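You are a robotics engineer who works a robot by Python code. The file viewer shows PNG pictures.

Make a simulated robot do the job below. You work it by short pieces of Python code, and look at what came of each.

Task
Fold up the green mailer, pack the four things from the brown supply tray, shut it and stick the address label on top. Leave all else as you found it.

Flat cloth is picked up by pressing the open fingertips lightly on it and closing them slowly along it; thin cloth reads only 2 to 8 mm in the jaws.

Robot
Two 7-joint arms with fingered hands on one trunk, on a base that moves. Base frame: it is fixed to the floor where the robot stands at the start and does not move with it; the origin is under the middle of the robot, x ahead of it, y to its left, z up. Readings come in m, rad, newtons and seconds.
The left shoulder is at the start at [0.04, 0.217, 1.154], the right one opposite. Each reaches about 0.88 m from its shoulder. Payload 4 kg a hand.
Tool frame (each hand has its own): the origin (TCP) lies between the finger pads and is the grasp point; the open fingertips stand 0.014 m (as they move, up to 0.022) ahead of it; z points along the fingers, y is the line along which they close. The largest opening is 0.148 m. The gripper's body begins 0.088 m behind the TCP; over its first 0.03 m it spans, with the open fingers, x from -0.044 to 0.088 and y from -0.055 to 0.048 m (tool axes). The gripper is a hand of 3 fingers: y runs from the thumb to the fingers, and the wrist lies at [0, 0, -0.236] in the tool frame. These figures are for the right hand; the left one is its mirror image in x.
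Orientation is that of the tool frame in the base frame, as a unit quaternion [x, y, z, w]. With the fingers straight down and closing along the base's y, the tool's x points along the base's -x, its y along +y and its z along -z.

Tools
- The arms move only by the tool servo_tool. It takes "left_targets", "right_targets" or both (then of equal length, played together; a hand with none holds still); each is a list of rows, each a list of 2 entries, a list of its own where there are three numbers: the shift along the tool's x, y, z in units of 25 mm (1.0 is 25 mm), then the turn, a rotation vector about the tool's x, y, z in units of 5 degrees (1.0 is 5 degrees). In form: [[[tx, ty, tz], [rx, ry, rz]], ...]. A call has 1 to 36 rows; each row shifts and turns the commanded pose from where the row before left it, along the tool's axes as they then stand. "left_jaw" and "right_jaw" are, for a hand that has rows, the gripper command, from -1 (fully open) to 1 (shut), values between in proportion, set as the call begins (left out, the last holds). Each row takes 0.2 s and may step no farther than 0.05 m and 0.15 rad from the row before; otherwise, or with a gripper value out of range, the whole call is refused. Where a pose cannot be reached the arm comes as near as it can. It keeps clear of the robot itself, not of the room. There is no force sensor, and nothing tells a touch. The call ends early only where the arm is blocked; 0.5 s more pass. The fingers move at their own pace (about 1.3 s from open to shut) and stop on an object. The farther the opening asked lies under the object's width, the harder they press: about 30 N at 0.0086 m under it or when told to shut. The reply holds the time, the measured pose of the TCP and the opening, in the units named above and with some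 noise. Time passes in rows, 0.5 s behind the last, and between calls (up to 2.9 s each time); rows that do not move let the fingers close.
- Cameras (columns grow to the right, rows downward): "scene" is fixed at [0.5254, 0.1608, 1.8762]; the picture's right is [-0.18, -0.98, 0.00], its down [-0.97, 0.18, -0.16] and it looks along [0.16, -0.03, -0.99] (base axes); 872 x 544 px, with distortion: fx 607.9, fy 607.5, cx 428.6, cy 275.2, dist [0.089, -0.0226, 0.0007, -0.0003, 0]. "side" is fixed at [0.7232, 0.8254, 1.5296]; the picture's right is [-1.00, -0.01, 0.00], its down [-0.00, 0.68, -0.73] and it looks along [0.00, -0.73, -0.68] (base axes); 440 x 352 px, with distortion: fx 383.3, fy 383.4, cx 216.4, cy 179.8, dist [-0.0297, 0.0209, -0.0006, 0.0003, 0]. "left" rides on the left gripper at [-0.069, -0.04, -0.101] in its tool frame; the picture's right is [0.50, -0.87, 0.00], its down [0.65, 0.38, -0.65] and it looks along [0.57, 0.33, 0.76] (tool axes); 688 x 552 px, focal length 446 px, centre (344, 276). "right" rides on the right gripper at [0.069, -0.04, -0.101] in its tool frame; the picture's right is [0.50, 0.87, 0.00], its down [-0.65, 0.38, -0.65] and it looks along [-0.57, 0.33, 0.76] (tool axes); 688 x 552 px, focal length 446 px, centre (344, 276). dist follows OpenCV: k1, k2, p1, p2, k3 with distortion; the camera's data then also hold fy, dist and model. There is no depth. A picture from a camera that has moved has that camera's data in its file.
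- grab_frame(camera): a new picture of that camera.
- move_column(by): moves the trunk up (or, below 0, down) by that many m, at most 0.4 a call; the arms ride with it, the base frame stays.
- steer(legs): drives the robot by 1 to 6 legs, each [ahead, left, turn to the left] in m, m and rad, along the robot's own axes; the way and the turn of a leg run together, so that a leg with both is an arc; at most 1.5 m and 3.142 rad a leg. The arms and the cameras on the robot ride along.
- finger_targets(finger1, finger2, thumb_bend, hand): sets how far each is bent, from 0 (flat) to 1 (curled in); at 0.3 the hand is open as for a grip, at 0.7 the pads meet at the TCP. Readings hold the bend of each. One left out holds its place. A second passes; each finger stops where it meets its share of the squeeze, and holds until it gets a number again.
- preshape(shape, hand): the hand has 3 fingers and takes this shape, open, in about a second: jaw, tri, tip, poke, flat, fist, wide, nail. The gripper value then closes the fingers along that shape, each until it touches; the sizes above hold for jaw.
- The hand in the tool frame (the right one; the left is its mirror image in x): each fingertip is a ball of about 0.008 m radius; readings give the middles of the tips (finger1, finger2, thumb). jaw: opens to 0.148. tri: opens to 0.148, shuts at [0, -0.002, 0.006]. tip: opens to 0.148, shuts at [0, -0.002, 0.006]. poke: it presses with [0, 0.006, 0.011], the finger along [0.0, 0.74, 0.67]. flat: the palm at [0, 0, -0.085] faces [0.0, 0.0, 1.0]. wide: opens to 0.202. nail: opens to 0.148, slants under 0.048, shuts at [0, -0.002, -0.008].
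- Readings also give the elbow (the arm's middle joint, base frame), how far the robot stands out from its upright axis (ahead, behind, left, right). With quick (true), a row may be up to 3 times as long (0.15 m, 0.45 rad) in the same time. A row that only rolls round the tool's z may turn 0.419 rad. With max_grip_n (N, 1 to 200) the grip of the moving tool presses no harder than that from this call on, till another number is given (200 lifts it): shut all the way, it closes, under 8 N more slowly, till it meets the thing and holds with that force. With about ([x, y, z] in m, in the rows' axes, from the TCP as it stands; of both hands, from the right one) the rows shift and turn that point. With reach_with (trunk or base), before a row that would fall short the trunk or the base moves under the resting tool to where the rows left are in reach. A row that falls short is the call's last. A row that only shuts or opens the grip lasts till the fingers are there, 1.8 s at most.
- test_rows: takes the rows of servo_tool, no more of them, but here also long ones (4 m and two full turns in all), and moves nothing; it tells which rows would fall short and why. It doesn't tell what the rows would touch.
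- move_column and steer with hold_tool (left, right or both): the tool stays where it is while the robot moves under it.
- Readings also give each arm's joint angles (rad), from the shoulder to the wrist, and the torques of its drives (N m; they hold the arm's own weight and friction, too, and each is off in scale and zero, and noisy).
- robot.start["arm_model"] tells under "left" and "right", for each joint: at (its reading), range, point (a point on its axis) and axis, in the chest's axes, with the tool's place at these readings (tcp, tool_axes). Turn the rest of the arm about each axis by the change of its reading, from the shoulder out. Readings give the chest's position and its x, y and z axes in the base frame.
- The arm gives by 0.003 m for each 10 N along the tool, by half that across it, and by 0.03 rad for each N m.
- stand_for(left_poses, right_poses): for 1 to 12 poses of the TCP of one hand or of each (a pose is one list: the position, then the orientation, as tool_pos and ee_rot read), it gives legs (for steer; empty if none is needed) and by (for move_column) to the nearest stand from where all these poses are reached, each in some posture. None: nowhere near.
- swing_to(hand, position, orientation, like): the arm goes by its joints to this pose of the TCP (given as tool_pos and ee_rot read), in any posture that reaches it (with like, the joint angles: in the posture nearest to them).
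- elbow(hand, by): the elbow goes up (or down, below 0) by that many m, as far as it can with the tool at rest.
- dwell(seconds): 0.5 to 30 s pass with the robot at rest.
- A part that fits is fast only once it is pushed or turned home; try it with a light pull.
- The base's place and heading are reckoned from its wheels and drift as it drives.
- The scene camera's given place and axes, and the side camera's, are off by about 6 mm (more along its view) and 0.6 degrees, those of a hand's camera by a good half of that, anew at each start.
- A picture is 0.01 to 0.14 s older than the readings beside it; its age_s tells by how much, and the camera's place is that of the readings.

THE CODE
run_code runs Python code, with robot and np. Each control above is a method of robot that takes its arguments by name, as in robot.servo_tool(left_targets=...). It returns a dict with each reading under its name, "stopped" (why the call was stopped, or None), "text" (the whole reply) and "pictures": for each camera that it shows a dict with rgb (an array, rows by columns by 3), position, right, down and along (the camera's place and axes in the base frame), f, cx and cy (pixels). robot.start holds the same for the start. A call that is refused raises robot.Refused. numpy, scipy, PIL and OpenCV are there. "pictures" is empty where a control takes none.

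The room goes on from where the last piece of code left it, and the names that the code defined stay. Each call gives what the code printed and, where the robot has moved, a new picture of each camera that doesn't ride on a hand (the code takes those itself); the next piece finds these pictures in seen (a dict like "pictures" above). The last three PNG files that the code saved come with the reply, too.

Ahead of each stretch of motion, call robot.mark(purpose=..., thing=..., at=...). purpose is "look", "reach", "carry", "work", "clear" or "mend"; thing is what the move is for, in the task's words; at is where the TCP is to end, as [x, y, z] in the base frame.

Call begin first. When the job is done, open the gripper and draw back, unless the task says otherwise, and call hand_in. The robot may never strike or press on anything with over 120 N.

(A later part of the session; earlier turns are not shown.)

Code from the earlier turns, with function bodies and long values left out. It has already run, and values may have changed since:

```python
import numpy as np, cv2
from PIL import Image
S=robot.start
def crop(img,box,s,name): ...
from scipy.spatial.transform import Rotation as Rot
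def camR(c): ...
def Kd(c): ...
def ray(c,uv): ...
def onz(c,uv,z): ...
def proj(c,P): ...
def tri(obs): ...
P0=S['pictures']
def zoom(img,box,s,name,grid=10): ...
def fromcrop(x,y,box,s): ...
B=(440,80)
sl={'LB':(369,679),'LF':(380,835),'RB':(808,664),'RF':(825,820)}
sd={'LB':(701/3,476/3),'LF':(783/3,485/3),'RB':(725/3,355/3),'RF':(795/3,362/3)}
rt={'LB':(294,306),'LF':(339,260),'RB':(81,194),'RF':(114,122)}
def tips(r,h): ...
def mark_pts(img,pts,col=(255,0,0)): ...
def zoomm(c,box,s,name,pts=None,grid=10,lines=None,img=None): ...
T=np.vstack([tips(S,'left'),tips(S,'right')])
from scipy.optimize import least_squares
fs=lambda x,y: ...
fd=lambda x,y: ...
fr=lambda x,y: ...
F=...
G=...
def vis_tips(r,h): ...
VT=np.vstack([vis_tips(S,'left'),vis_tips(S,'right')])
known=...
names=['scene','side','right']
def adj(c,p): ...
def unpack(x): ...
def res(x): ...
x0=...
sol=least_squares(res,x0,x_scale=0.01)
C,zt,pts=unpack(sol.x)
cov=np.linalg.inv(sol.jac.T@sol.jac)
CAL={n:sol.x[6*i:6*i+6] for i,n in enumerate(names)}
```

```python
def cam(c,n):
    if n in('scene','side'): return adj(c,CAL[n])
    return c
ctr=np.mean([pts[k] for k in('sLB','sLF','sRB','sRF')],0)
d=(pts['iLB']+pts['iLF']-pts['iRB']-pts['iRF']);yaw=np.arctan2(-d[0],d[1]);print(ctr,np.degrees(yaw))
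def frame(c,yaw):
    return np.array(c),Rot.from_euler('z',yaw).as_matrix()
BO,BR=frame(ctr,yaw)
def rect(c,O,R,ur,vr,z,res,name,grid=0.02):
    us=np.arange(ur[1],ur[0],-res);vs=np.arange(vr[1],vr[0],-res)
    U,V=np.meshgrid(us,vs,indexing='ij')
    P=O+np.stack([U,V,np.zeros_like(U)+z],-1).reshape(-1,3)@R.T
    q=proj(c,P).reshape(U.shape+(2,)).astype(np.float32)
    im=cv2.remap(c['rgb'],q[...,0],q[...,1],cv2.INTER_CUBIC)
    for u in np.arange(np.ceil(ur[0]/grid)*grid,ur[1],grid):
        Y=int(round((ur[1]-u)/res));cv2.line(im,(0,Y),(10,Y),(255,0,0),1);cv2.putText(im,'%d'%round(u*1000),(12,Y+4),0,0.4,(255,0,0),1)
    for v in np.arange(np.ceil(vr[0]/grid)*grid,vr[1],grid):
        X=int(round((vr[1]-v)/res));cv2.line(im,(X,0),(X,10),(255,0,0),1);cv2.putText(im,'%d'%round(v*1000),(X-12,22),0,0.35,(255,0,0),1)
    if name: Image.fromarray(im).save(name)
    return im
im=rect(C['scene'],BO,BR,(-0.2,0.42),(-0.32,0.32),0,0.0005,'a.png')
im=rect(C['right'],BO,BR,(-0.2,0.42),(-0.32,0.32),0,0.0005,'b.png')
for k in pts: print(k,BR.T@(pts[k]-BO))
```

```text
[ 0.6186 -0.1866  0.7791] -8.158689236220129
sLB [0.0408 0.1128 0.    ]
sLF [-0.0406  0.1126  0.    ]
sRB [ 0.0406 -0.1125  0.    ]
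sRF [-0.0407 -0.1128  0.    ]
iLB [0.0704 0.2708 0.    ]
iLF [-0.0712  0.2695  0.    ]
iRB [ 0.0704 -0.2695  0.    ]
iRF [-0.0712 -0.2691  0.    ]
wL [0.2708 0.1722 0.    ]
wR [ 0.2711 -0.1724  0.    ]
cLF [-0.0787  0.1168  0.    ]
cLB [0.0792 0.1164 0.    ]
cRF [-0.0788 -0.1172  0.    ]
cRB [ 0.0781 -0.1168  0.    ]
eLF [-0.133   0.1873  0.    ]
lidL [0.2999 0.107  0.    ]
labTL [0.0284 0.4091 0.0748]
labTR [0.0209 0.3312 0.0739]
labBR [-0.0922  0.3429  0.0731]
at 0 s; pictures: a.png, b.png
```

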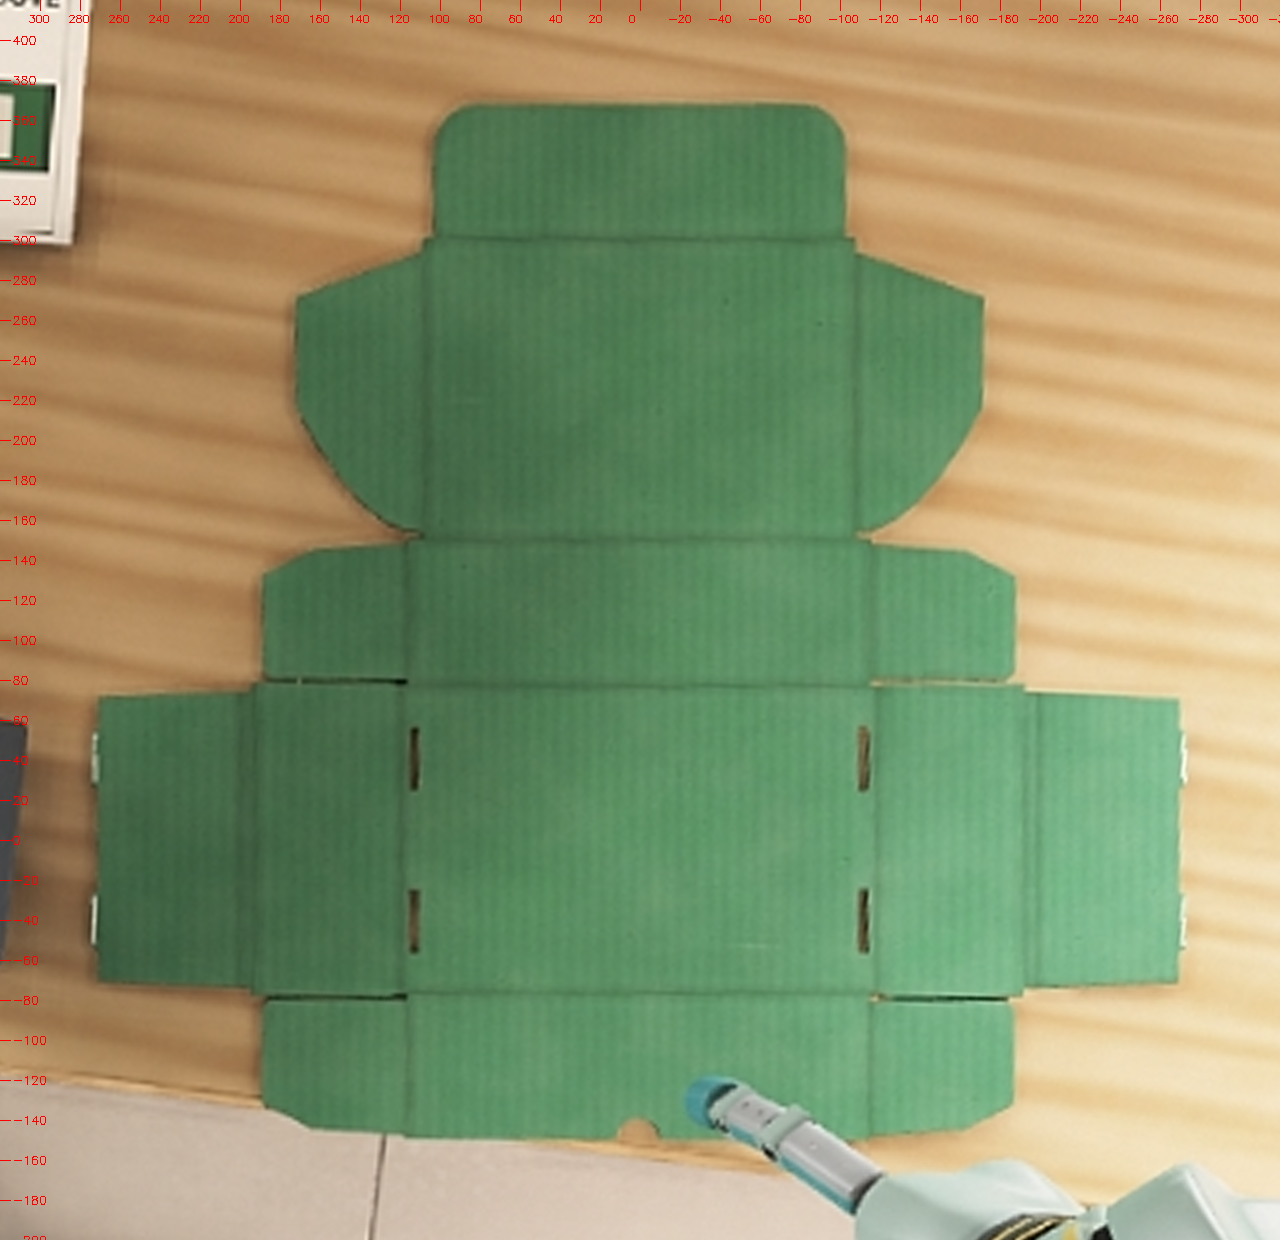

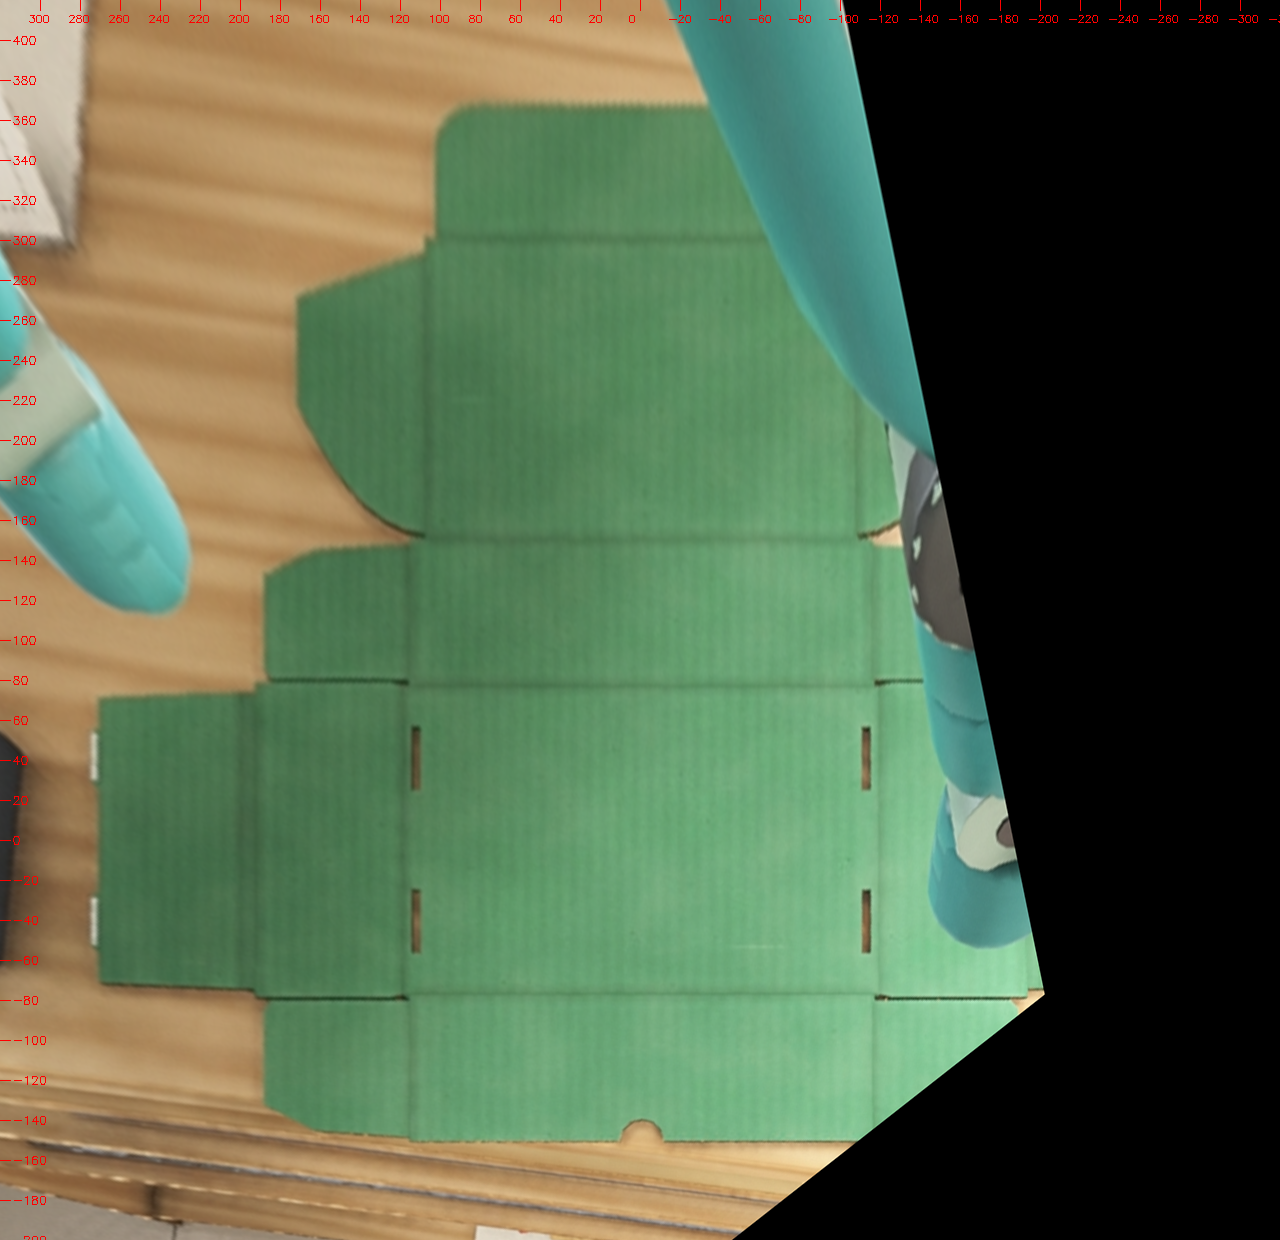

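```python
ZT=0.777
e1=onz(C['scene'],fromcrop(0,676,(110,140),3.5),ZT); e2=onz(C['scene'],fromcrop(1225,778,(110,140),3.5),ZT)
e3=BO+BR@np.array([-0.180,-0.232,0]);e4=BO+BR@np.array([-0.117,0.32,0])
print(e1,e2,e3,e4)
E=np.array([e1,e2,e3,e4])[:,:2];a=np.polyfit(E[:,1],E[:,0],1);tyaw=-np.arctan(a[0]);print(np.degrees(tyaw),a[1]*np.cos(tyaw))
TR=Rot.from_euler('z',tyaw).as_matrix()
rect(C['scene'],np.array([0,0,ZT]),TR,(0.3,1.2),(-0.7,0.9),0,0.00125,'a.png',0.05)
rect(C['right'],np.array([0,0,ZT]),TR,(0.4,0.7),(-0.2,0.5),0,0.0005,'b.png',0.02)
print(TR.T@BO)
AM=S['arm_model']
def fk(h,q):
    m=AM[h];R=np.eye(3);t=np.zeros(3);P=[];A=[]
    for i in range(7):
        p=np.array(m['point'][i]);a=np.array(m['axis'][i]);a=a/np.linalg.norm(a)
        P.append(R@p+t);A.append(R@a)
        Ri=Rot.from_rotvec(a*(q[i]-m['at'][i])).as_matrix()
        t=R@(p-Ri@p)+t;R=R@Ri
    return R@np.array(m['tcp'])+t,R@np.array(m['tool_axes']).T,np.array(P),np.array(A)
print(fk('left',S['left_joint angles'])[:2])
print([m for m in dir(robot) if not m.startswith('_')])
```

```text
[0.7084 0.6989 0.777 ] [0.5459 0.1017 0.777 ] [ 0.4075 -0.3907  0.7791] [0.5482 0.1468 0.7791]
-15.421751531458488 0.4955951089375429
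[ 0.646  -0.0153  0.7791]
(array([ 0.4816,  0.2562, -0.1385]), array([[-1.    , -0.    ,  0.0079],
       [-0.    ,  1.    , -0.0003],
       [-0.0079, -0.0003, -1.    ]]))
['Refused', 'start']
at 0 s; pictures: a.png, b.png
```

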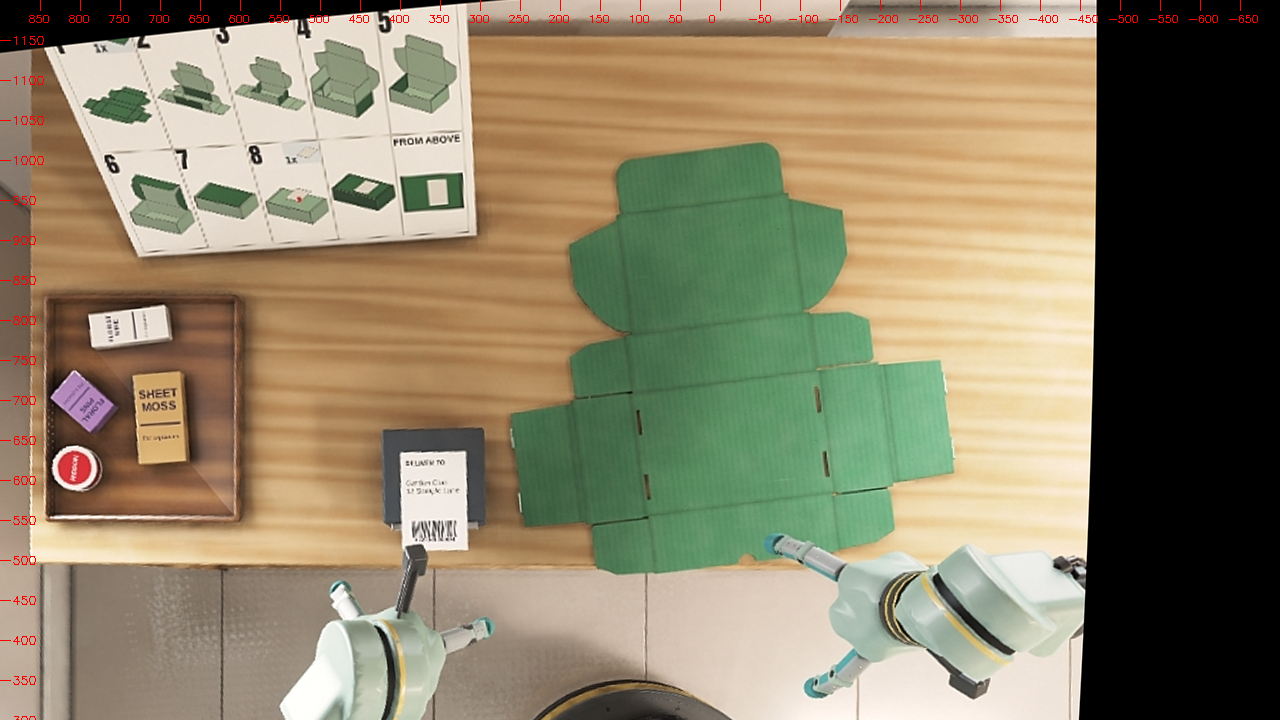

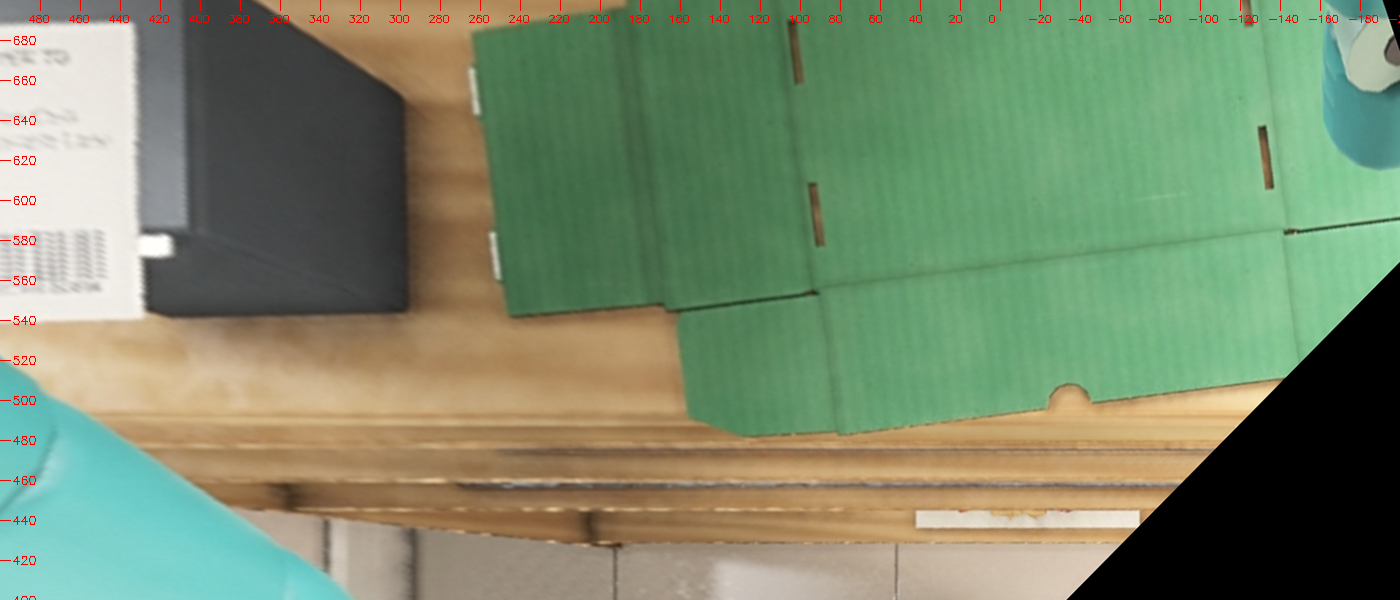

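```python
from scipy.spatial.transform import Slerp
def U(v): v=np.array(v,float); return v/np.linalg.norm(v)
def Rzy(z,y):
    z=U(z);y=np.array(y,float);y=U(y-z*(y@z));return np.column_stack([np.cross(y,z),y,z])
def RZ(d): return Rot.from_euler('z',d,degrees=True).as_matrix()
def RX(d): return Rot.from_euler('x',d,degrees=True).as_matrix()
def RY(d): return Rot.from_euler('y',d,degrees=True).as_matrix()
DOWN=np.diag([-1.,1,-1])
def meas(r,h): return np.array(r[h+'_tool_pos'],float),Rot.from_quat(r[h+'_ee_rot']).as_matrix()
last=S
cmd={h:meas(S,h) for h in('left','right')}
def rows_of(start,poses):
    p,R=start;rows=[]
    for q,Q in poses:
        rows.append([list(map(float,R.T@(q-p)/0.025)),list(map(float,Rot.from_matrix(R.T@Q).as_rotvec()/np.radians(5)))]);p,R=q,Q
    return rows
def path(start,wps,v=0.035,w=0.12,smooth=1.0,ease=True):
    # wps: (p,R) or (p,R,v); rows evenly timed along the polyline, corners rounded by a short filter
    P=[start[0]];Q=[start[1]];T=[0.]
    for wp in wps:
        vv=wp[2] if len(wp)>2 else v
        dt=max(np.linalg.norm(wp[0]-P[-1])/vv,Rot.from_matrix(Q[-1].T@wp[1]).magnitude()/w,1e-4)
        P.append(np.array(wp[0],float));Q.append(wp[1]);T.append(T[-1]+dt)
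    T=np.array(T);P=np.array(P);sl=Slerp(T,Rot.from_matrix(np.array(Q)))
    n=max(1,int(np.ceil(T[-1]+smooth-1e-6)));out=[]
    for t in np.linspace(-smooth/2,T[-1]+smooth/2,n+1)[1:]:
        ts=np.clip(t+np.linspace(-smooth/2,smooth/2,9),0,T[-1])
        p=np.array([np.interp(ts,T,P[:,i]).mean() for i in range(3)])
        out.append((p,sl(ts).mean().as_matrix()))
    return out
def test(left=None,right=None,start=None):
    kw={};st=start or cmd
    n=max(len(left or []),len(right or []))
    for h,ps in(('left',left),('right',right)):
        if ps: kw[h+'_targets']=rows_of(st[h],list(ps)+[ps[-1]]*(n-len(ps)))
    try: return robot.test_rows(**kw)['text']
    except robot.Refused as e: return 'REFUSED '+str(e)
for d in(0.03,0.06):
    o=np.array([d,0,0]);A=lambda *p:np.array(p)-o
    L=[(A(0.64,0.035,0.86),RZ(127)@DOWN),(A(0.64,0.035,0.79),RZ(127)@DOWN),(A(0.538,0.04,0.79),RZ(120)@DOWN),(A(0.57,0,0.79),RZ(50)@DOWN),(A(0.538,0.04,0.79),RZ(120)@DOWN)]
    print(d,test(left=L))
    for y in([0,0,1],[0,0,-1],[-1,1,0]):
        Rr=[(A(0.33,-0.2,0.85),Rzy([.5,.6,-.5],y)),(A(0.39,-0.08,0.745),Rzy([.45,.85,.25],y)),(A(0.465,-0.08,0.84),Rzy([.7,.65,-.3],y)),(A(0.47,-0.18,0.75),Rzy([.85,.35,.35],y)),(A(0.475,-0.2,0.75),Rzy([.9,.4,.1],y))]
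        print(y,test(right=Rr))
```

```text
0.03 every row is in reach
left fingertips at the last pose, as now bent (base frame): [[0.437, 0.081, 0.785], [0.508, -0.042, 0.785], [0.579, 0.081, 0.785]]
[0, 0, 1] right hand would fall short: row 1, 2, 3, 4 (row 1: joint 4 at its end (1 is at the shoulder); short by 0.106 m and 0.576 rad; another posture of the arm reaches the last pose; with reach_with the robot looks for a place from which the rows are in reach)
right fingertips at the last pose, as now bent (base frame): [[0.417, -0.135, 0.792], [0.475, -0.265, 0.793], [0.457, -0.195, 0.67]]
[0, 0, -1] right hand would fall short: row 1, 2, 3, 4, 5 (row 1: joint 4 at its end (1 is at the shoulder); short by 0.155 m and 1.798 rad; another posture of the arm reaches the last pose; with reach_with the robot looks for a place from which the rows are in reach)
right fingertips at the last pose, as now bent (base frame): [[0.482, -0.261, 0.711], [0.425, -0.132, 0.711], [0.442, -0.201, 0.833]]
[-1, 1, 0] right hand would fall short: row 1, 2, 3, 4, 5 (row 1: joint 4 at its end (1 is at the shoulder); short by 0.14 m and 0.82 rad; another posture of the arm reaches the last pose; with reach_with the robot looks for a place from which the rows are in reach)
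right fingertips at the last pose, as now bent (base frame): [[0.438, -0.155, 0.683], [0.427, -0.166, 0.824], [0.483, -0.273, 0.749]]
0.06 every row is in reach
left fingertips at the last pose, as now bent (base frame): [[0.407, 0.081, 0.785], [0.478, -0.042, 0.785], [0.549, 0.081, 0.785]]
[0, 0, 1] right hand would fall short: row 1, 2 (row 1: joint 4 at its end (1 is at the shoulder); short by 0.129 m and 0.646 rad; another posture of the arm reaches the last pose; with reach_with the robot looks for a place from which the rows are in reach)
right fingertips at the last pose, as now bent (base frame): [[0.387, -0.135, 0.792], [0.445, -0.265, 0.793], [0.427, -0.195, 0.67]]
[0, 0, -1] right hand would fall short: row 1, 2, 3, 4, 5 (row 1: joint 4 at its end (1 is at the shoulder); short by 0.173 m and 1.85 rad; another posture of the arm reaches the last pose; with reach_with the robot looks for a place from which the rows are in reach)
right fingertips at the last pose, as now bent (base frame): [[0.452, -0.261, 0.711], [0.395, -0.132, 0.711], [0.412, -0.201, 0.833]]
[-1, 1, 0] right hand would fall short: row 1, 2, 3, 4, 5 (row 1: joint 4 at its end (1 is at the shoulder); short by 0.159 m and 0.855 rad; another posture of the arm reaches the last pose; with reach_with the robot looks for a place from which the rows are in reach)
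right fingertips at the last pose, as now bent (base frame): [[0.408, -0.155, 0.683], [0.397, -0.166, 0.824], [0.453, -0.273, 0.749]]
at 0 s; pictures: scene, side
```

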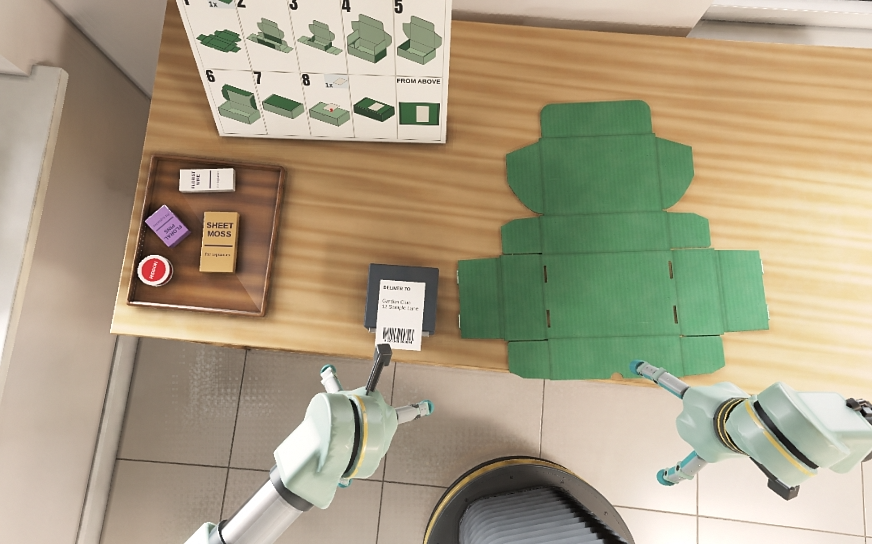

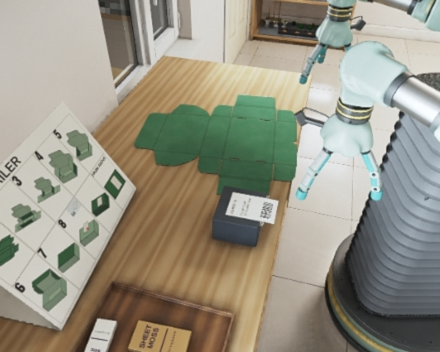

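```python
def Rzc(h,z,c):
    z=U(z);c=np.array(c,float);c=U(c-z*(c@z));k=np.cross(z,c)
    y=-0.5*c+(0.8660254 if h=='right' else -0.8660254)*k
    return Rzy(z,y)
def chest(r): return np.array(r['chest position']),np.array(r['chest axes']).T
def ik(h,p,R,q0,ch,iters=40):
    cp,cR=ch;p=cR.T@(p-cp);R=cR.T@R;q=np.array(q0,float);lim=np.array(AM[h]['range'])
    for _ in range(iters):
        t,Q,P,A=fk(h,q);e=np.r_[p-t,0.3*Rot.from_matrix(R@Q.T).as_rotvec()]
        if np.linalg.norm(e)<2e-4: break
        J=np.vstack([np.cross(A,t-P).T,0.3*A.T])
        m=np.minimum(q-lim[:,0],lim[:,1]-q);W=np.diag(np.clip(m/0.4,0.02,1))
        dq=W@J.T@np.linalg.solve(J@W@J.T+1e-4*np.eye(6),e)
        dq*=min(1,0.2/max(1e-9,abs(dq).max()));q=np.clip(q+dq,lim[:,0],lim[:,1])
    t,Q,P,A=fk(h,q)
    return q,np.linalg.norm(e),P@cR.T+cp
def iktrack(h,wps,q0=None,start=None,ch=None,show=True):
    q=np.array(last[h+'_joint angles']) if q0 is None else q0;st=start or cmd[h];ch=ch or chest(last)
    for wp in wps:
        worst=0
        for p,R in path(st,[wp[:2]],0.04,0.15,0.01):
            q,e,P=ik(h,p,R,q,ch);worst=max(worst,e)
        st=wp[:2]
        if show: print(h,np.round(q,2),'err %.3f'%worst,'elbow',np.round(P[3],2),'wrist',np.round(P[5],2))
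    return q
d=0.03;o=np.array([d,0,0]);A=lambda *p:np.array(p)-o
for c in([0,0,1],[0,-1,1],[0,-1,0],[1,-1,-0.0]):
    Rr=[(A(0.36,-0.14,0.82),Rzc('right',[.6,.7,-.35],c)),(A(0.40,-0.08,0.745),Rzc('right',[.64,.77,0],c)),(A(0.465,-0.08,0.835),Rzc('right',[.64,.77,0],c)),(A(0.47,-0.18,0.75),Rzc('right',[.85,.35,.35],c)),(A(0.475,-0.2,0.75),Rzc('right',[.9,.4,.0],c)),(A(0.54,-0.14,0.83),Rzc('right',[.8,.5,-.3],c)),(A(0.54,-0.12,0.9),Rzc('right',[.0,.2,-1],[1,-.5,0]))]
    print(c);iktrack('right',Rr);print(test(right=Rr))
```

```text
[0, 0, 1]
right [-0.12 -0.38  0.78  2.38 -2.86  2.45  3.  ] err 0.048 elbow [ 0.02 -0.1   0.81] wrist [ 0.18 -0.31  0.9 ]
right [-0.19 -0.37  0.61  1.81 -2.34  1.85  2.95] err 0.018 elbow [-0.   -0.1   0.81] wrist [ 0.22 -0.26  0.75]
right [ 0.09 -0.4   0.76  2.   -2.72  2.16  3.  ] err 0.052 elbow [ 0.09 -0.09  0.81] wrist [ 0.28 -0.3   0.84]
right [-0.05 -0.34  0.75  1.43 -1.71  1.56  2.64] err 0.039 elbow [ 0.04 -0.11  0.8 ] wrist [ 0.24 -0.26  0.67]
right [ 0.03 -0.4   0.95  1.79 -2.32  1.65  3.  ] err 0.030 elbow [ 0.07 -0.1   0.81] wrist [ 0.23 -0.32  0.75]
right [ 0.26 -0.4   0.82  2.11 -2.86  1.96  3.  ] err 0.142 elbow [ 0.15 -0.09  0.83] wrist [ 0.31 -0.31  0.91]
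right [ 0.08 -0.4   0.48  2.51 -2.86  2.38  3.  ] err 0.713 elbow [ 0.09 -0.09  0.82] wrist [ 0.25 -0.25  0.99]
right hand would fall short: row 7 (row 7: the arm would meet the robot's body; short by 0.043 m and 0.942 rad; another posture of the arm reaches the last pose; with reach_with the robot looks for a place from which the rows are in reach)
right fingertips at the last pose, as now bent (base frame): [[0.514, -0.199, 0.879], [0.435, -0.084, 0.902], [0.577, -0.074, 0.904]]
[0, -1, 1]
right [ 1.43 -0.4  -2.57  2.51 -2.86  2.54  2.93] err 0.532 elbow [ 0.36 -0.06  1.09] wrist [ 0.11 -0.05  0.96]
right [ 1.29 -0.4  -2.57  2.29 -2.86  2.6   2.56] err 0.572 elbow [ 0.35 -0.06  1.04] wrist [ 0.11 -0.01  0.91]
right [ 1.58 -0.4  -2.57  2.46 -2.86  2.54  2.77] err 0.565 elbow [ 0.37 -0.06  1.13] wrist [ 0.15 -0.04  0.96]
right [ 1.26 -0.4  -2.57  1.94 -2.86  2.67  2.52] err 0.534 elbow [ 0.35 -0.06  1.03] wrist [0.16 0.05 0.85]
right [ 1.47 -0.4  -2.57  2.32 -2.86  2.37  2.8 ] err 0.474 elbow [ 0.37 -0.06  1.1 ] wrist [ 0.15 -0.01  0.93]
right [ 1.95 -0.4  -2.57  2.51 -2.86  1.91  2.74] err 0.414 elbow [ 0.36 -0.06  1.25] wrist [ 0.2  -0.05  1.02]
right [ 1.25  0.56 -1.15  1.71 -2.41  2.06 -0.21] err 0.289 elbow [ 0.35 -0.39  1.06] wrist [ 0.51 -0.17  1.13]
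right hand would fall short: row 1, 2, 3, 4, 5, 6, 7 (row 1: joint 4 at its end (1 is at the shoulder); short by 0.164 m and 2.007 rad; another posture of the arm reaches the last pose; with reach_with the robot looks for a place from which the rows are in reach)
right fingertips at the last pose, as now bent (base frame): [[0.514, -0.199, 0.879], [0.435, -0.084, 0.902], [0.577, -0.074, 0.904]]
[0, -1, 0]
right [-0.37  0.9  -0.35  2.38 -2.51  0.44  0.64] err 0.141 elbow [-0.02 -0.5   0.92] wrist [ 0.19 -0.31  0.9 ]
right [ 0.    0.76 -0.95  1.81 -2.48 -0.44  0.54] err 0.000 elbow [ 0.06 -0.45  0.87] wrist [ 0.22 -0.26  0.75]
right [ 0.14  0.8  -0.83  2.   -2.44 -0.12  0.5 ] err 0.000 elbow [ 0.1  -0.46  0.89] wrist [ 0.28 -0.26  0.84]
right [-0.12  0.46 -0.56  1.43 -2.41 -0.99  0.53] err 0.000 elbow [ 0.02 -0.36  0.82] wrist [ 0.24 -0.26  0.67]
right [-0.24  0.6  -0.44  1.79 -2.32 -0.32  0.29] err 0.000 elbow [-0.01 -0.41  0.85] wrist [ 0.23 -0.3   0.75]
right [-0.01  0.36 -0.17  2.1  -2.7   0.89  0.2 ] err 0.000 elbow [ 0.07 -0.34  0.81] wrist [ 0.32 -0.26  0.9 ]
right [ 1.17  0.52 -1.02  1.71 -2.57  2.21 -0.32] err 0.000 elbow [ 0.35 -0.38  1.04] wrist [ 0.51 -0.17  1.13]
right hand would fall short: row 1, 2, 3, 4, 5, 6, 7 (row 1: joint 4 at its end (1 is at the shoulder); short by 0.159 m and 1.292 rad; another posture of the arm reaches the last pose; with reach_with the robot looks for a place from which the rows are in reach)
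right fingertips at the last pose, as now bent (base frame): [[0.514, -0.199, 0.879], [0.435, -0.084, 0.902], [0.577, -0.074, 0.904]]
[1, -1, -0.0]
right [ 1.63 -0.4  -2.57  2.51 -2.86  2.4   3.  ] err 0.400 elbow [ 0.37 -0.06  1.15] wrist [ 0.15 -0.05  0.98]
right [ 1.45 -0.4  -2.57  2.51 -2.86  2.51  3.  ] err 0.495 elbow [ 0.37 -0.06  1.09] wrist [ 0.12 -0.05  0.96]
right [ 1.76 -0.4  -2.57  2.51 -2.86  2.4   3.  ] err 0.480 elbow [ 0.37 -0.06  1.19] wrist [ 0.17 -0.05  0.99]
right [ 1.41 -0.4  -2.57  2.42 -2.86  2.65  3.  ] err 0.467 elbow [ 0.36 -0.06  1.08] wrist [ 0.12 -0.03  0.94]
right [ 1.56 -0.4  -2.57  2.51 -2.86  2.38  3.  ] err 0.439 elbow [ 0.37 -0.06  1.13] wrist [ 0.14 -0.05  0.97]
right [ 1.95 -0.4  -2.57  2.51 -2.86  1.88  3.  ] err 0.346 elbow [ 0.36 -0.06  1.25] wrist [ 0.2  -0.05  1.02]
right [ 1.53  0.61 -1.58  1.71 -2.01  1.64  0.01] err 0.285 elbow [ 0.36 -0.4   1.14] wrist [ 0.51 -0.17  1.13]
right hand would fall short: row 1, 2, 3, 4, 5, 6, 7 (row 1: joint 4 at its end (1 is at the shoulder); short by 0.162 m and 1.501 rad; another posture of the arm reaches the last pose; with reach_with the robot looks for a place from which the rows are in reach)
right fingertips at the last pose, as now bent (base frame): [[0.514, -0.199, 0.879], [0.435, -0.084, 0.902], [0.577, -0.074, 0.904]]
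at 0 s; pictures: scene, side
```

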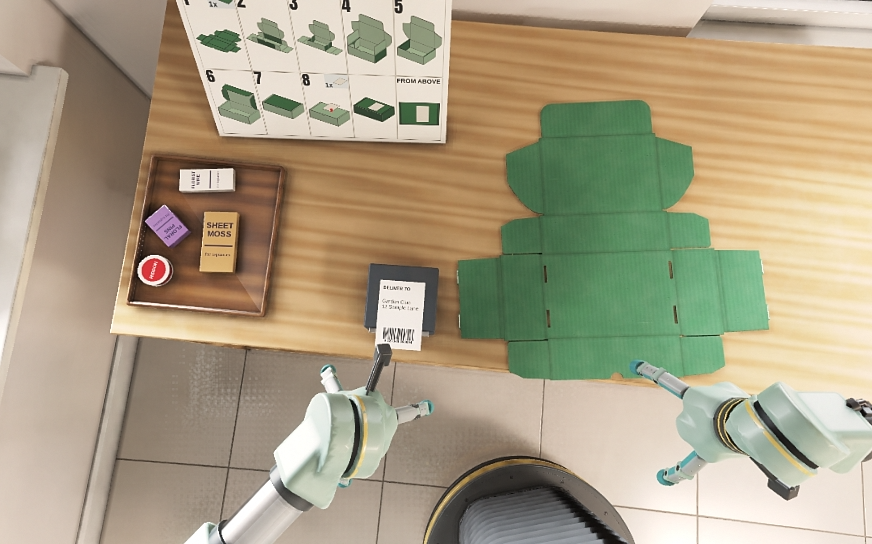

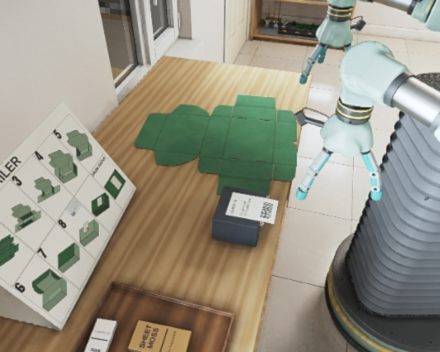

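```python
for d in (0.0,0.03):
  o=np.array([d,0,0])
  for c in([0,0,1],[0.5,-.5,1]):
    Rr=[(A(0.42,-0.18,0.97),Rzc('right',[.2,.2,-1],[.5,-1,0])),(A(0.38,-0.12,0.82),Rzc('right',[.6,.7,-.35],c)),(A(0.39,-0.08,0.745),Rzc('right',[.64,.77,0],c)),(A(0.465,-0.08,0.835),Rzc('right',[.64,.77,0],c)),(A(0.47,-0.18,0.75),Rzc('right',[.85,.35,.35],c)),(A(0.475,-0.2,0.75),Rzc('right',[.9,.4,.0],c)),(A(0.54,-0.14,0.83),Rzc('right',[.8,.5,-.3],c)),(A(0.54,-0.12,0.9),Rzc('right',[.0,.2,-1],[1,-.5,0]))]
    print(d,c);iktrack('right',Rr);print(test(right=Rr))
```

```text
0.0 [0, 0, 1]
right [ 1.6   0.92 -1.45  2.26 -2.14  1.73  0.87] err 0.000 elbow [ 0.29 -0.49  1.17] wrist [ 0.37 -0.23  1.2 ]
right [-0.26  0.54 -0.15  2.3  -2.36  0.91 -1.82] err 0.107 elbow [-0.01 -0.4   0.84] wrist [ 0.24 -0.29  0.9 ]
right [-0.29  0.22 -0.1   1.77 -1.49  0.86 -3.  ] err 0.000 elbow [-0.03 -0.29  0.8 ] wrist [ 0.24 -0.26  0.75]
right [-0.01  0.51 -0.39  1.92 -1.5   0.45 -2.43] err 0.000 elbow [ 0.06 -0.38  0.83] wrist [ 0.31 -0.26  0.84]
right [-0.13 -0.22  0.46  1.47 -1.45  1.19 -3.  ] err 0.163 elbow [ 0.02 -0.15  0.79] wrist [ 0.25 -0.26  0.68]
right [-0.23  0.13  0.11  1.73 -1.46  0.59 -2.89] err 0.106 elbow [-0.01 -0.27  0.8 ] wrist [ 0.26 -0.3   0.75]
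right [ 0.06  0.25 -0.08  2.01 -2.66  0.99 -1.74] err 0.000 elbow [ 0.09 -0.3   0.8 ] wrist [ 0.35 -0.26  0.9 ]
right [ 1.36  0.54 -1.3   1.56 -2.25  1.9  -0.21] err 0.067 elbow [ 0.36 -0.38  1.09] wrist [ 0.54 -0.17  1.13]
right hand would fall short: row 2, 3, 4, 5, 6, 7, 8 (row 2: joint 4 at its end (1 is at the shoulder); short by 0.128 m and 1.588 rad; another posture of the arm reaches the last pose; with reach_with the robot looks for a place from which the rows are in reach)
right fingertips at the last pose, as now bent (base frame): [[0.544, -0.199, 0.879], [0.465, -0.084, 0.902], [0.607, -0.074, 0.904]]
0.0 [0.5, -0.5, 1]
right [ 1.6   0.92 -1.45  2.26 -2.14  1.73  0.87] err 0.000 elbow [ 0.29 -0.49  1.17] wrist [ 0.37 -0.23  1.2 ]
right [-0.2   0.74 -0.35  2.3  -2.44  0.66 -0.85] err 0.044 elbow [ 0.01 -0.45  0.88] wrist [ 0.24 -0.29  0.9 ]
right [ 0.23  0.81 -1.24  1.77 -2.06 -0.58 -0.65] err 0.000 elbow [ 0.11 -0.46  0.89] wrist [ 0.24 -0.26  0.75]
right [ 0.36  0.84 -1.08  1.92 -1.93 -0.26 -0.79] err 0.000 elbow [ 0.15 -0.47  0.91] wrist [ 0.31 -0.26  0.84]
right [ 0.11  0.58 -0.95  1.36 -1.95 -1.16 -0.39] err 0.000 elbow [ 0.09 -0.4   0.84] wrist [ 0.27 -0.26  0.67]
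right [ 0.04  0.78 -0.85  1.73 -1.67 -0.6  -1.  ] err 0.000 elbow [ 0.07 -0.46  0.88] wrist [ 0.26 -0.3   0.75]
right [ 0.65  0.91 -1.26  2.01 -0.17 -0.6  -2.09] err 0.000 elbow [ 0.2  -0.49  0.96] wrist [ 0.35 -0.26  0.9 ]
right [ 1.61  0.55 -1.71  1.56  2.16 -1.53 -2.3 ] err 0.000 elbow [ 0.37 -0.38  1.16] wrist [ 0.54 -0.17  1.13]
right hand would fall short: row 2, 3, 4, 5, 6, 7, 8 (row 2: joint 4 at its end (1 is at the shoulder); short by 0.121 m and 1.134 rad; another posture of the arm reaches the last pose; with reach_with the robot looks for a place from which the rows are in reach)
right fingertips at the last pose, as now bent (base frame): [[0.544, -0.199, 0.879], [0.465, -0.084, 0.902], [0.607, -0.074, 0.904]]
0.03 [0, 0, 1]
right [ 1.6   0.95 -1.43  2.37 -2.15  1.74  0.95] err 0.000 elbow [ 0.28 -0.49  1.17] wrist [ 0.34 -0.23  1.2 ]
right [-0.36  0.52 -0.11  2.37 -2.36  0.9  -1.85] err 0.185 elbow [-0.04 -0.4   0.85] wrist [ 0.21 -0.29  0.9 ]
right [-0.37  0.17 -0.03  1.83 -1.57  0.95 -3.  ] err 0.008 elbow [-0.06 -0.28  0.81] wrist [ 0.21 -0.26  0.75]
right [-0.17  0.22 -0.05  2.   -1.85  0.89 -2.5 ] err 0.000 elbow [ 0.01 -0.29  0.8 ] wrist [ 0.28 -0.26  0.84]
right [-0.13 -0.34  0.65  1.53 -1.66  1.39 -3.  ] err 0.167 elbow [ 0.02 -0.11  0.8 ] wrist [ 0.22 -0.25  0.68]
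right [-0.23 -0.16  0.46  1.79 -1.85  1.05 -2.97] err 0.111 elbow [-0.02 -0.17  0.8 ] wrist [ 0.23 -0.3   0.75]
right [ 0.03 -0.18  0.32  2.1  -2.79  1.47 -2.35] err 0.000 elbow [ 0.08 -0.16  0.79] wrist [ 0.32 -0.26  0.9 ]
right [ 1.59  0.6  -1.68  1.71 -1.93  1.55  0.04] err 0.085 elbow [ 0.36 -0.4   1.16] wrist [ 0.51 -0.17  1.13]
right hand would fall short: row 2, 3, 4, 5, 6, 7, 8 (row 2: joint 4 at its end (1 is at the shoulder); short by 0.146 m and 1.833 rad; another posture of the arm reaches the last pose; with reach_with the robot looks for a place from which the rows are in reach)
right fingertips at the last pose, as now bent (base frame): [[0.514, -0.199, 0.879], [0.435, -0.084, 0.902], [0.577, -0.074, 0.904]]
0.03 [0.5, -0.5, 1]
right [ 1.6   0.95 -1.43  2.37 -2.15  1.74  0.95] err 0.000 elbow [ 0.28 -0.49  1.17] wrist [ 0.34 -0.23  1.2 ]
right [-0.3   0.75 -0.32  2.37 -2.48  0.62 -0.83] err 0.091 elbow [-0.01 -0.46  0.89] wrist [ 0.21 -0.29  0.9 ]
right [ 0.11  0.82 -1.15  1.83 -2.14 -0.55 -0.66] err 0.000 elbow [ 0.08 -0.46  0.89] wrist [ 0.21 -0.26  0.75]
right [ 0.21  0.84 -0.95  2.   -2.01 -0.2  -0.82] err 0.000 elbow [ 0.11 -0.47  0.9 ] wrist [ 0.28 -0.26  0.84]
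right [ 0.01  0.58 -0.87  1.43 -2.02 -1.15 -0.4 ] err 0.000 elbow [ 0.06 -0.4   0.84] wrist [ 0.24 -0.26  0.67]
right [-0.1   0.76 -0.74  1.79 -1.77 -0.56 -1.  ] err 0.000 elbow [ 0.04 -0.45  0.87] wrist [ 0.23 -0.3   0.75]
right [ 0.52  0.92 -1.16  2.1  -0.15 -0.64 -2.16] err 0.000 elbow [ 0.17 -0.49  0.95] wrist [ 0.32 -0.26  0.9 ]
right [ 1.5   0.61 -1.54  1.71  2.11 -1.67 -2.14] err 0.000 elbow [ 0.36 -0.4   1.13] wrist [ 0.51 -0.17  1.13]
right hand would fall short: row 2, 3, 4, 5, 6, 7, 8 (row 2: joint 4 at its end (1 is at the shoulder); short by 0.143 m and 1.344 rad; another posture of the arm reaches the last pose; with reach_with the robot looks for a place from which the rows are in reach)
right fingertips at the last pose, as now bent (base frame): [[0.514, -0.199, 0.879], [0.435, -0.084, 0.902], [0.577, -0.074, 0.904]]
at 0 s; pictures: scene, side
```

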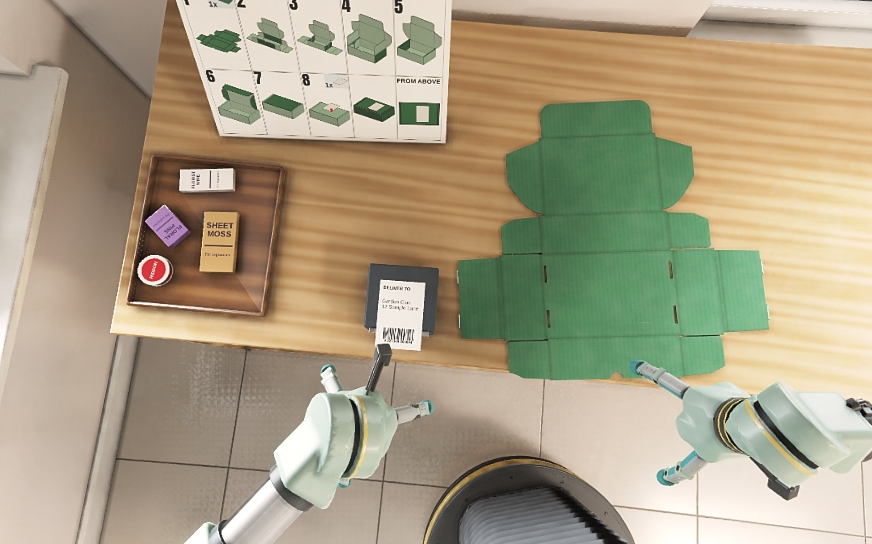

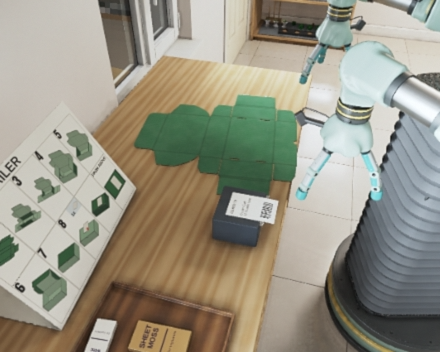

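```python
def upd(r,sync=()):
    global last
    last=r
    for h in sync: cmd[h]=meas(r,h)
    if r.get('stopped'): print('STOPPED',r['stopped'])
    return r
robot.mark(purpose='reach',thing='green mailer',at=[0.63,-0.14,0.80])
r=upd(robot.steer(legs=[[0.016,-0.023,-0.267]]),('left','right'))
print(r['text'])
def grab(n):
    c=robot.grab_frame(camera=n)['pictures'][n]; return c
for n in('left','right'):
    c=grab(n);globals()['pic_'+n]=c;Image.fromarray(c['rgb']).save(n+'.png')
```

```text
time: 1.5
left_tool_pos: [0.5534, 0.0918, 1.0098]
left_ee_rot: [0.134, 0.991, -0.001, 0.0]
left_grip_width: 0.1479
left_shape: jaw
left_bend: [0.3, 0.3, 0.3]
left_fingertips: [[-0.0714, 0.0414, 0.0059], [0.0708, 0.0417, 0.0057], [0.0005, -0.0816, 0.0061]]
left_joint angles: [1.817, 0.827, -1.627, 1.78, -2.065, 2.035, -1.295]
left_joint torques: [16.72, -1.95, 6.87, -1.26, 0.08, -0.23, 0.04]
left_elbow: [0.4283, 0.3388, 1.2192]
right_tool_pos: [0.3759, -0.294, 1.0272]
right_ee_rot: [0.133, 0.991, -0.001, -0.001]
right_grip_width: 0.1481
right_shape: jaw
right_bend: [0.3, 0.3, 0.3]
right_fingertips: [[0.0711, 0.0409, 0.0063], [-0.0707, 0.0408, 0.0066], [0.0001, -0.0818, 0.0059]]
right_joint angles: [1.681, 0.681, -1.333, 2.037, -2.173, 2.265, 2.145]
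right_joint torques: [15.59, -0.62, 6.55, -0.59, 0.04, 0.21, 0.01]
right_elbow: [0.2282, -0.5264, 1.1951]
trunk travel left (down, up): [-0.325, 0.181]
robot x, y, heading: [0.0124, -0.0273, -0.269]
stands out: [0.585, 0.276, 0.536, 0.491]
chest position: [0.0176, -0.0256, 1.1534]
chest axes: [[0.9639, -0.2663, -0.0043], [0.2663, 0.9639, -0.0016], [0.0046, 0.0004, 1.0]]
at 2 s; pictures: scene, side, left.png, right.png
```

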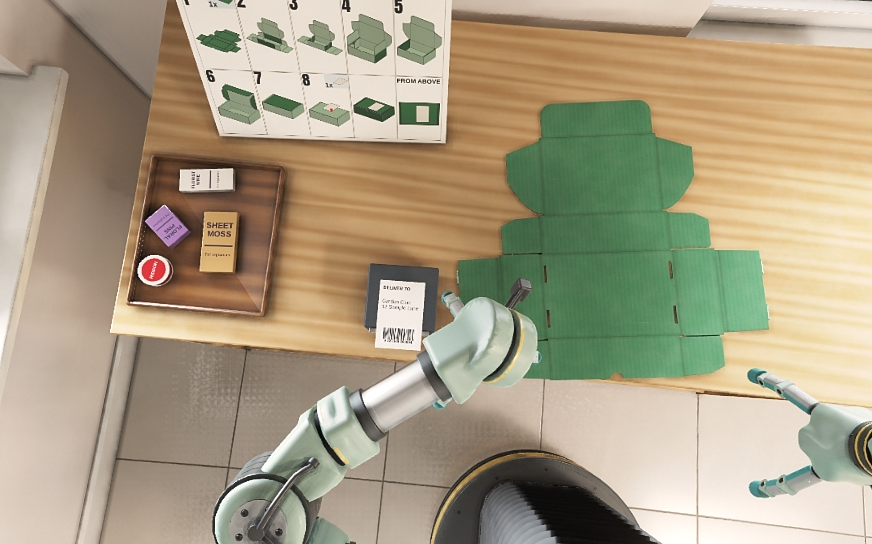

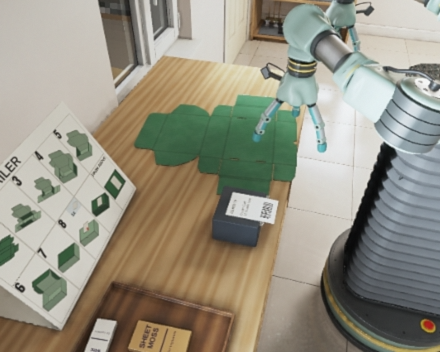

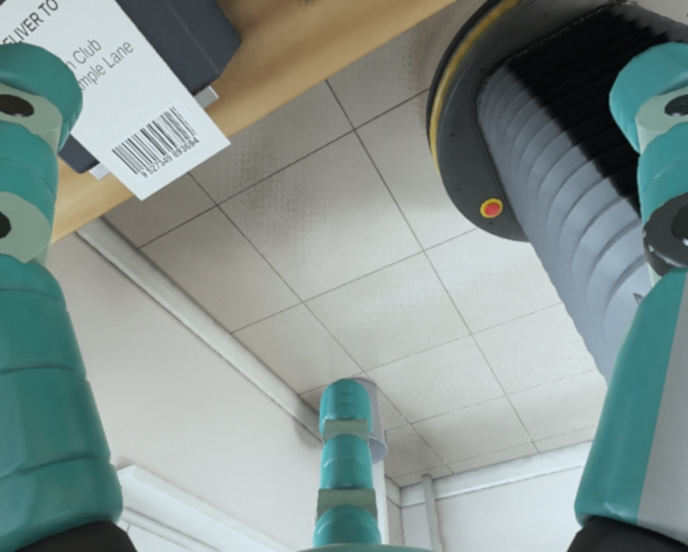

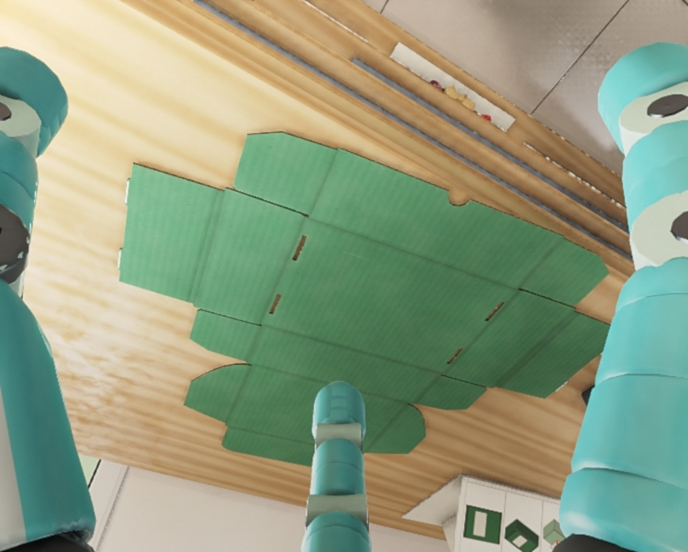

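```python
def hinge(p,a,deg):
    M=np.eye(4);R=Rot.from_rotvec(np.array(a,float)*np.radians(deg)).as_matrix();p=np.array(p,float)/1000
    M[:3,:3]=R;M[:3,3]=p-R@p;return M
def panels(a={}):
    g=lambda k:a.get(k,0.);o={}
    o['floor']=(np.eye(4),[(77,119),(77,-119),(-77,-119),(-77,119)])
    Fw=hinge((-77,0,0),(0,1,0),g('F'));Bw=hinge((77,0,0),(0,-1,0),g('B'))
    o['F']=(Fw,[(-77,116),(-150,116),(-150,11),(-140,5),(-140,-5),(-150,-11),(-150,-116),(-77,-116)])
    o['B']=(Bw,[(77,116),(150,116),(150,-116),(77,-116)])
    Ld=Bw@hinge((150,0,0),(0,-1,0),g('lid'));o['lid']=(Ld,[(150,107),(301,107),(301,-107),(150,-107)])
    o['T']=(Ld@hinge((301,0,0),(0,-1,0),g('T')),[(301,102),(350,102),(363,96),(368,84),(368,-84),(363,-96),(350,-102),(301,-102)])
    for n,s in(('L',1),('R',-1)):
        m=lambda P:[(u,s*v) for u,v in P]
        o['eF'+n]=(Fw@hinge((0,s*116,0),(s,0,0),g('eF'+n)),m([(-80,116),(-80,188),(-133,188),(-145,163),(-147,116)]))
        o['eB'+n]=(Bw@hinge((0,s*116,0),(s,0,0),g('eB'+n)),m([(80,116),(80,188),(133,188),(145,163),(147,116)]))
        o['w'+n]=(Ld@hinge((0,s*107,0),(s,0,0),g('w'+n)),m([(153,107),(156,122),(168,138),(190,157),(218,172),(271,172),(293,107)]))
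        Sw=hinge((0,s*119,0),(s,0,0),g('S'+n));o['S'+n]=(Sw,m([(-78,119),(-78,192.5),(78,192.5),(78,119)]))
        Rm=Sw@hinge((0,s*192.5,0),(s,0,0),g('r'+n));o['r'+n]=(Rm,m([(-74,192.5),(-74,199),(74,199),(74,192.5)]))
        In=Rm@hinge((0,s*199,0),(s,0,0),g('i'+n));o['i'+n]=(In,m([(-74,199),(-71,270),(-53,270),(-53,273.5),(-28,273.5),(-28,270),(28,270),(28,273.5),(53,273.5),(53,270),(71,270),(74,199)]))
        for k,u in(('a',40.6),('b',-40.6)): o['slot'+n+k]=(np.eye(4),m([(u-16,110.3),(u+16,110.3),(u+16,115),(u-16,115)]))
    return o
def ppt(a,k,u,v,n=0.):  # flat coords (mm) of a panel -> box frame (m)
    return (panels(a)[k][0]@np.array([u/1000,v/1000,n/1000,1]))[:3]
def outlines(O,R,a={},only=None):
    L=[]
    for k,(M,P) in panels(a).items():
        if only and k not in only: continue
        P=np.array(P+P[:1],float)/1000;P=np.c_[P,np.zeros(len(P)),np.ones(len(P))]@M.T
        P=np.vstack([np.linspace(P[i,:3],P[i+1,:3],6)[:-1] for i in range(len(P)-1)]+[P[-1:,:3]])
        L.append(O+P@R.T)
    return L
def overlay(c,name,O=None,R=None,a={},box=None,s=1.6,pts=None,only=None):
    O=BO if O is None else O;R=BR if R is None else R
    h,w=c['rgb'].shape[:2];L=[l[(l-c['position'])@c['along']>0.02] for l in outlines(O,R,a,only)]
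    zoomm(c,box or (0,0,w,h),s,name,pts=pts,grid=20,lines=[l for l in L if len(l)>1])
# hand camera mount corrections, kept in the camera's own axes
HC={'left':np.zeros(6),'right':np.r_[camR(P0['right'])@CAL['right'][:3],camR(P0['right'])@CAL['right'][3:]]}
def cam(c,n):
    if n in('scene','side'): return adj(c,CAL[n])
    Rc=camR(c);return adj(c,np.r_[Rc.T@HC[n][:3],Rc.T@HC[n][3:]])
def G_(n): return cam(grab(n),n)
overlay(cam(pic_right,'right'),'a.png',s=2)
VT1=np.vstack([vis_tips(last,'left'),vis_tips(last,'right')])
overlay(cam(seen['scene'],'scene'),'b.png',box=(420,80,872,520),s=2.6,pts=VT1)
```

```text
at 2 s; pictures: a.png, b.png
```

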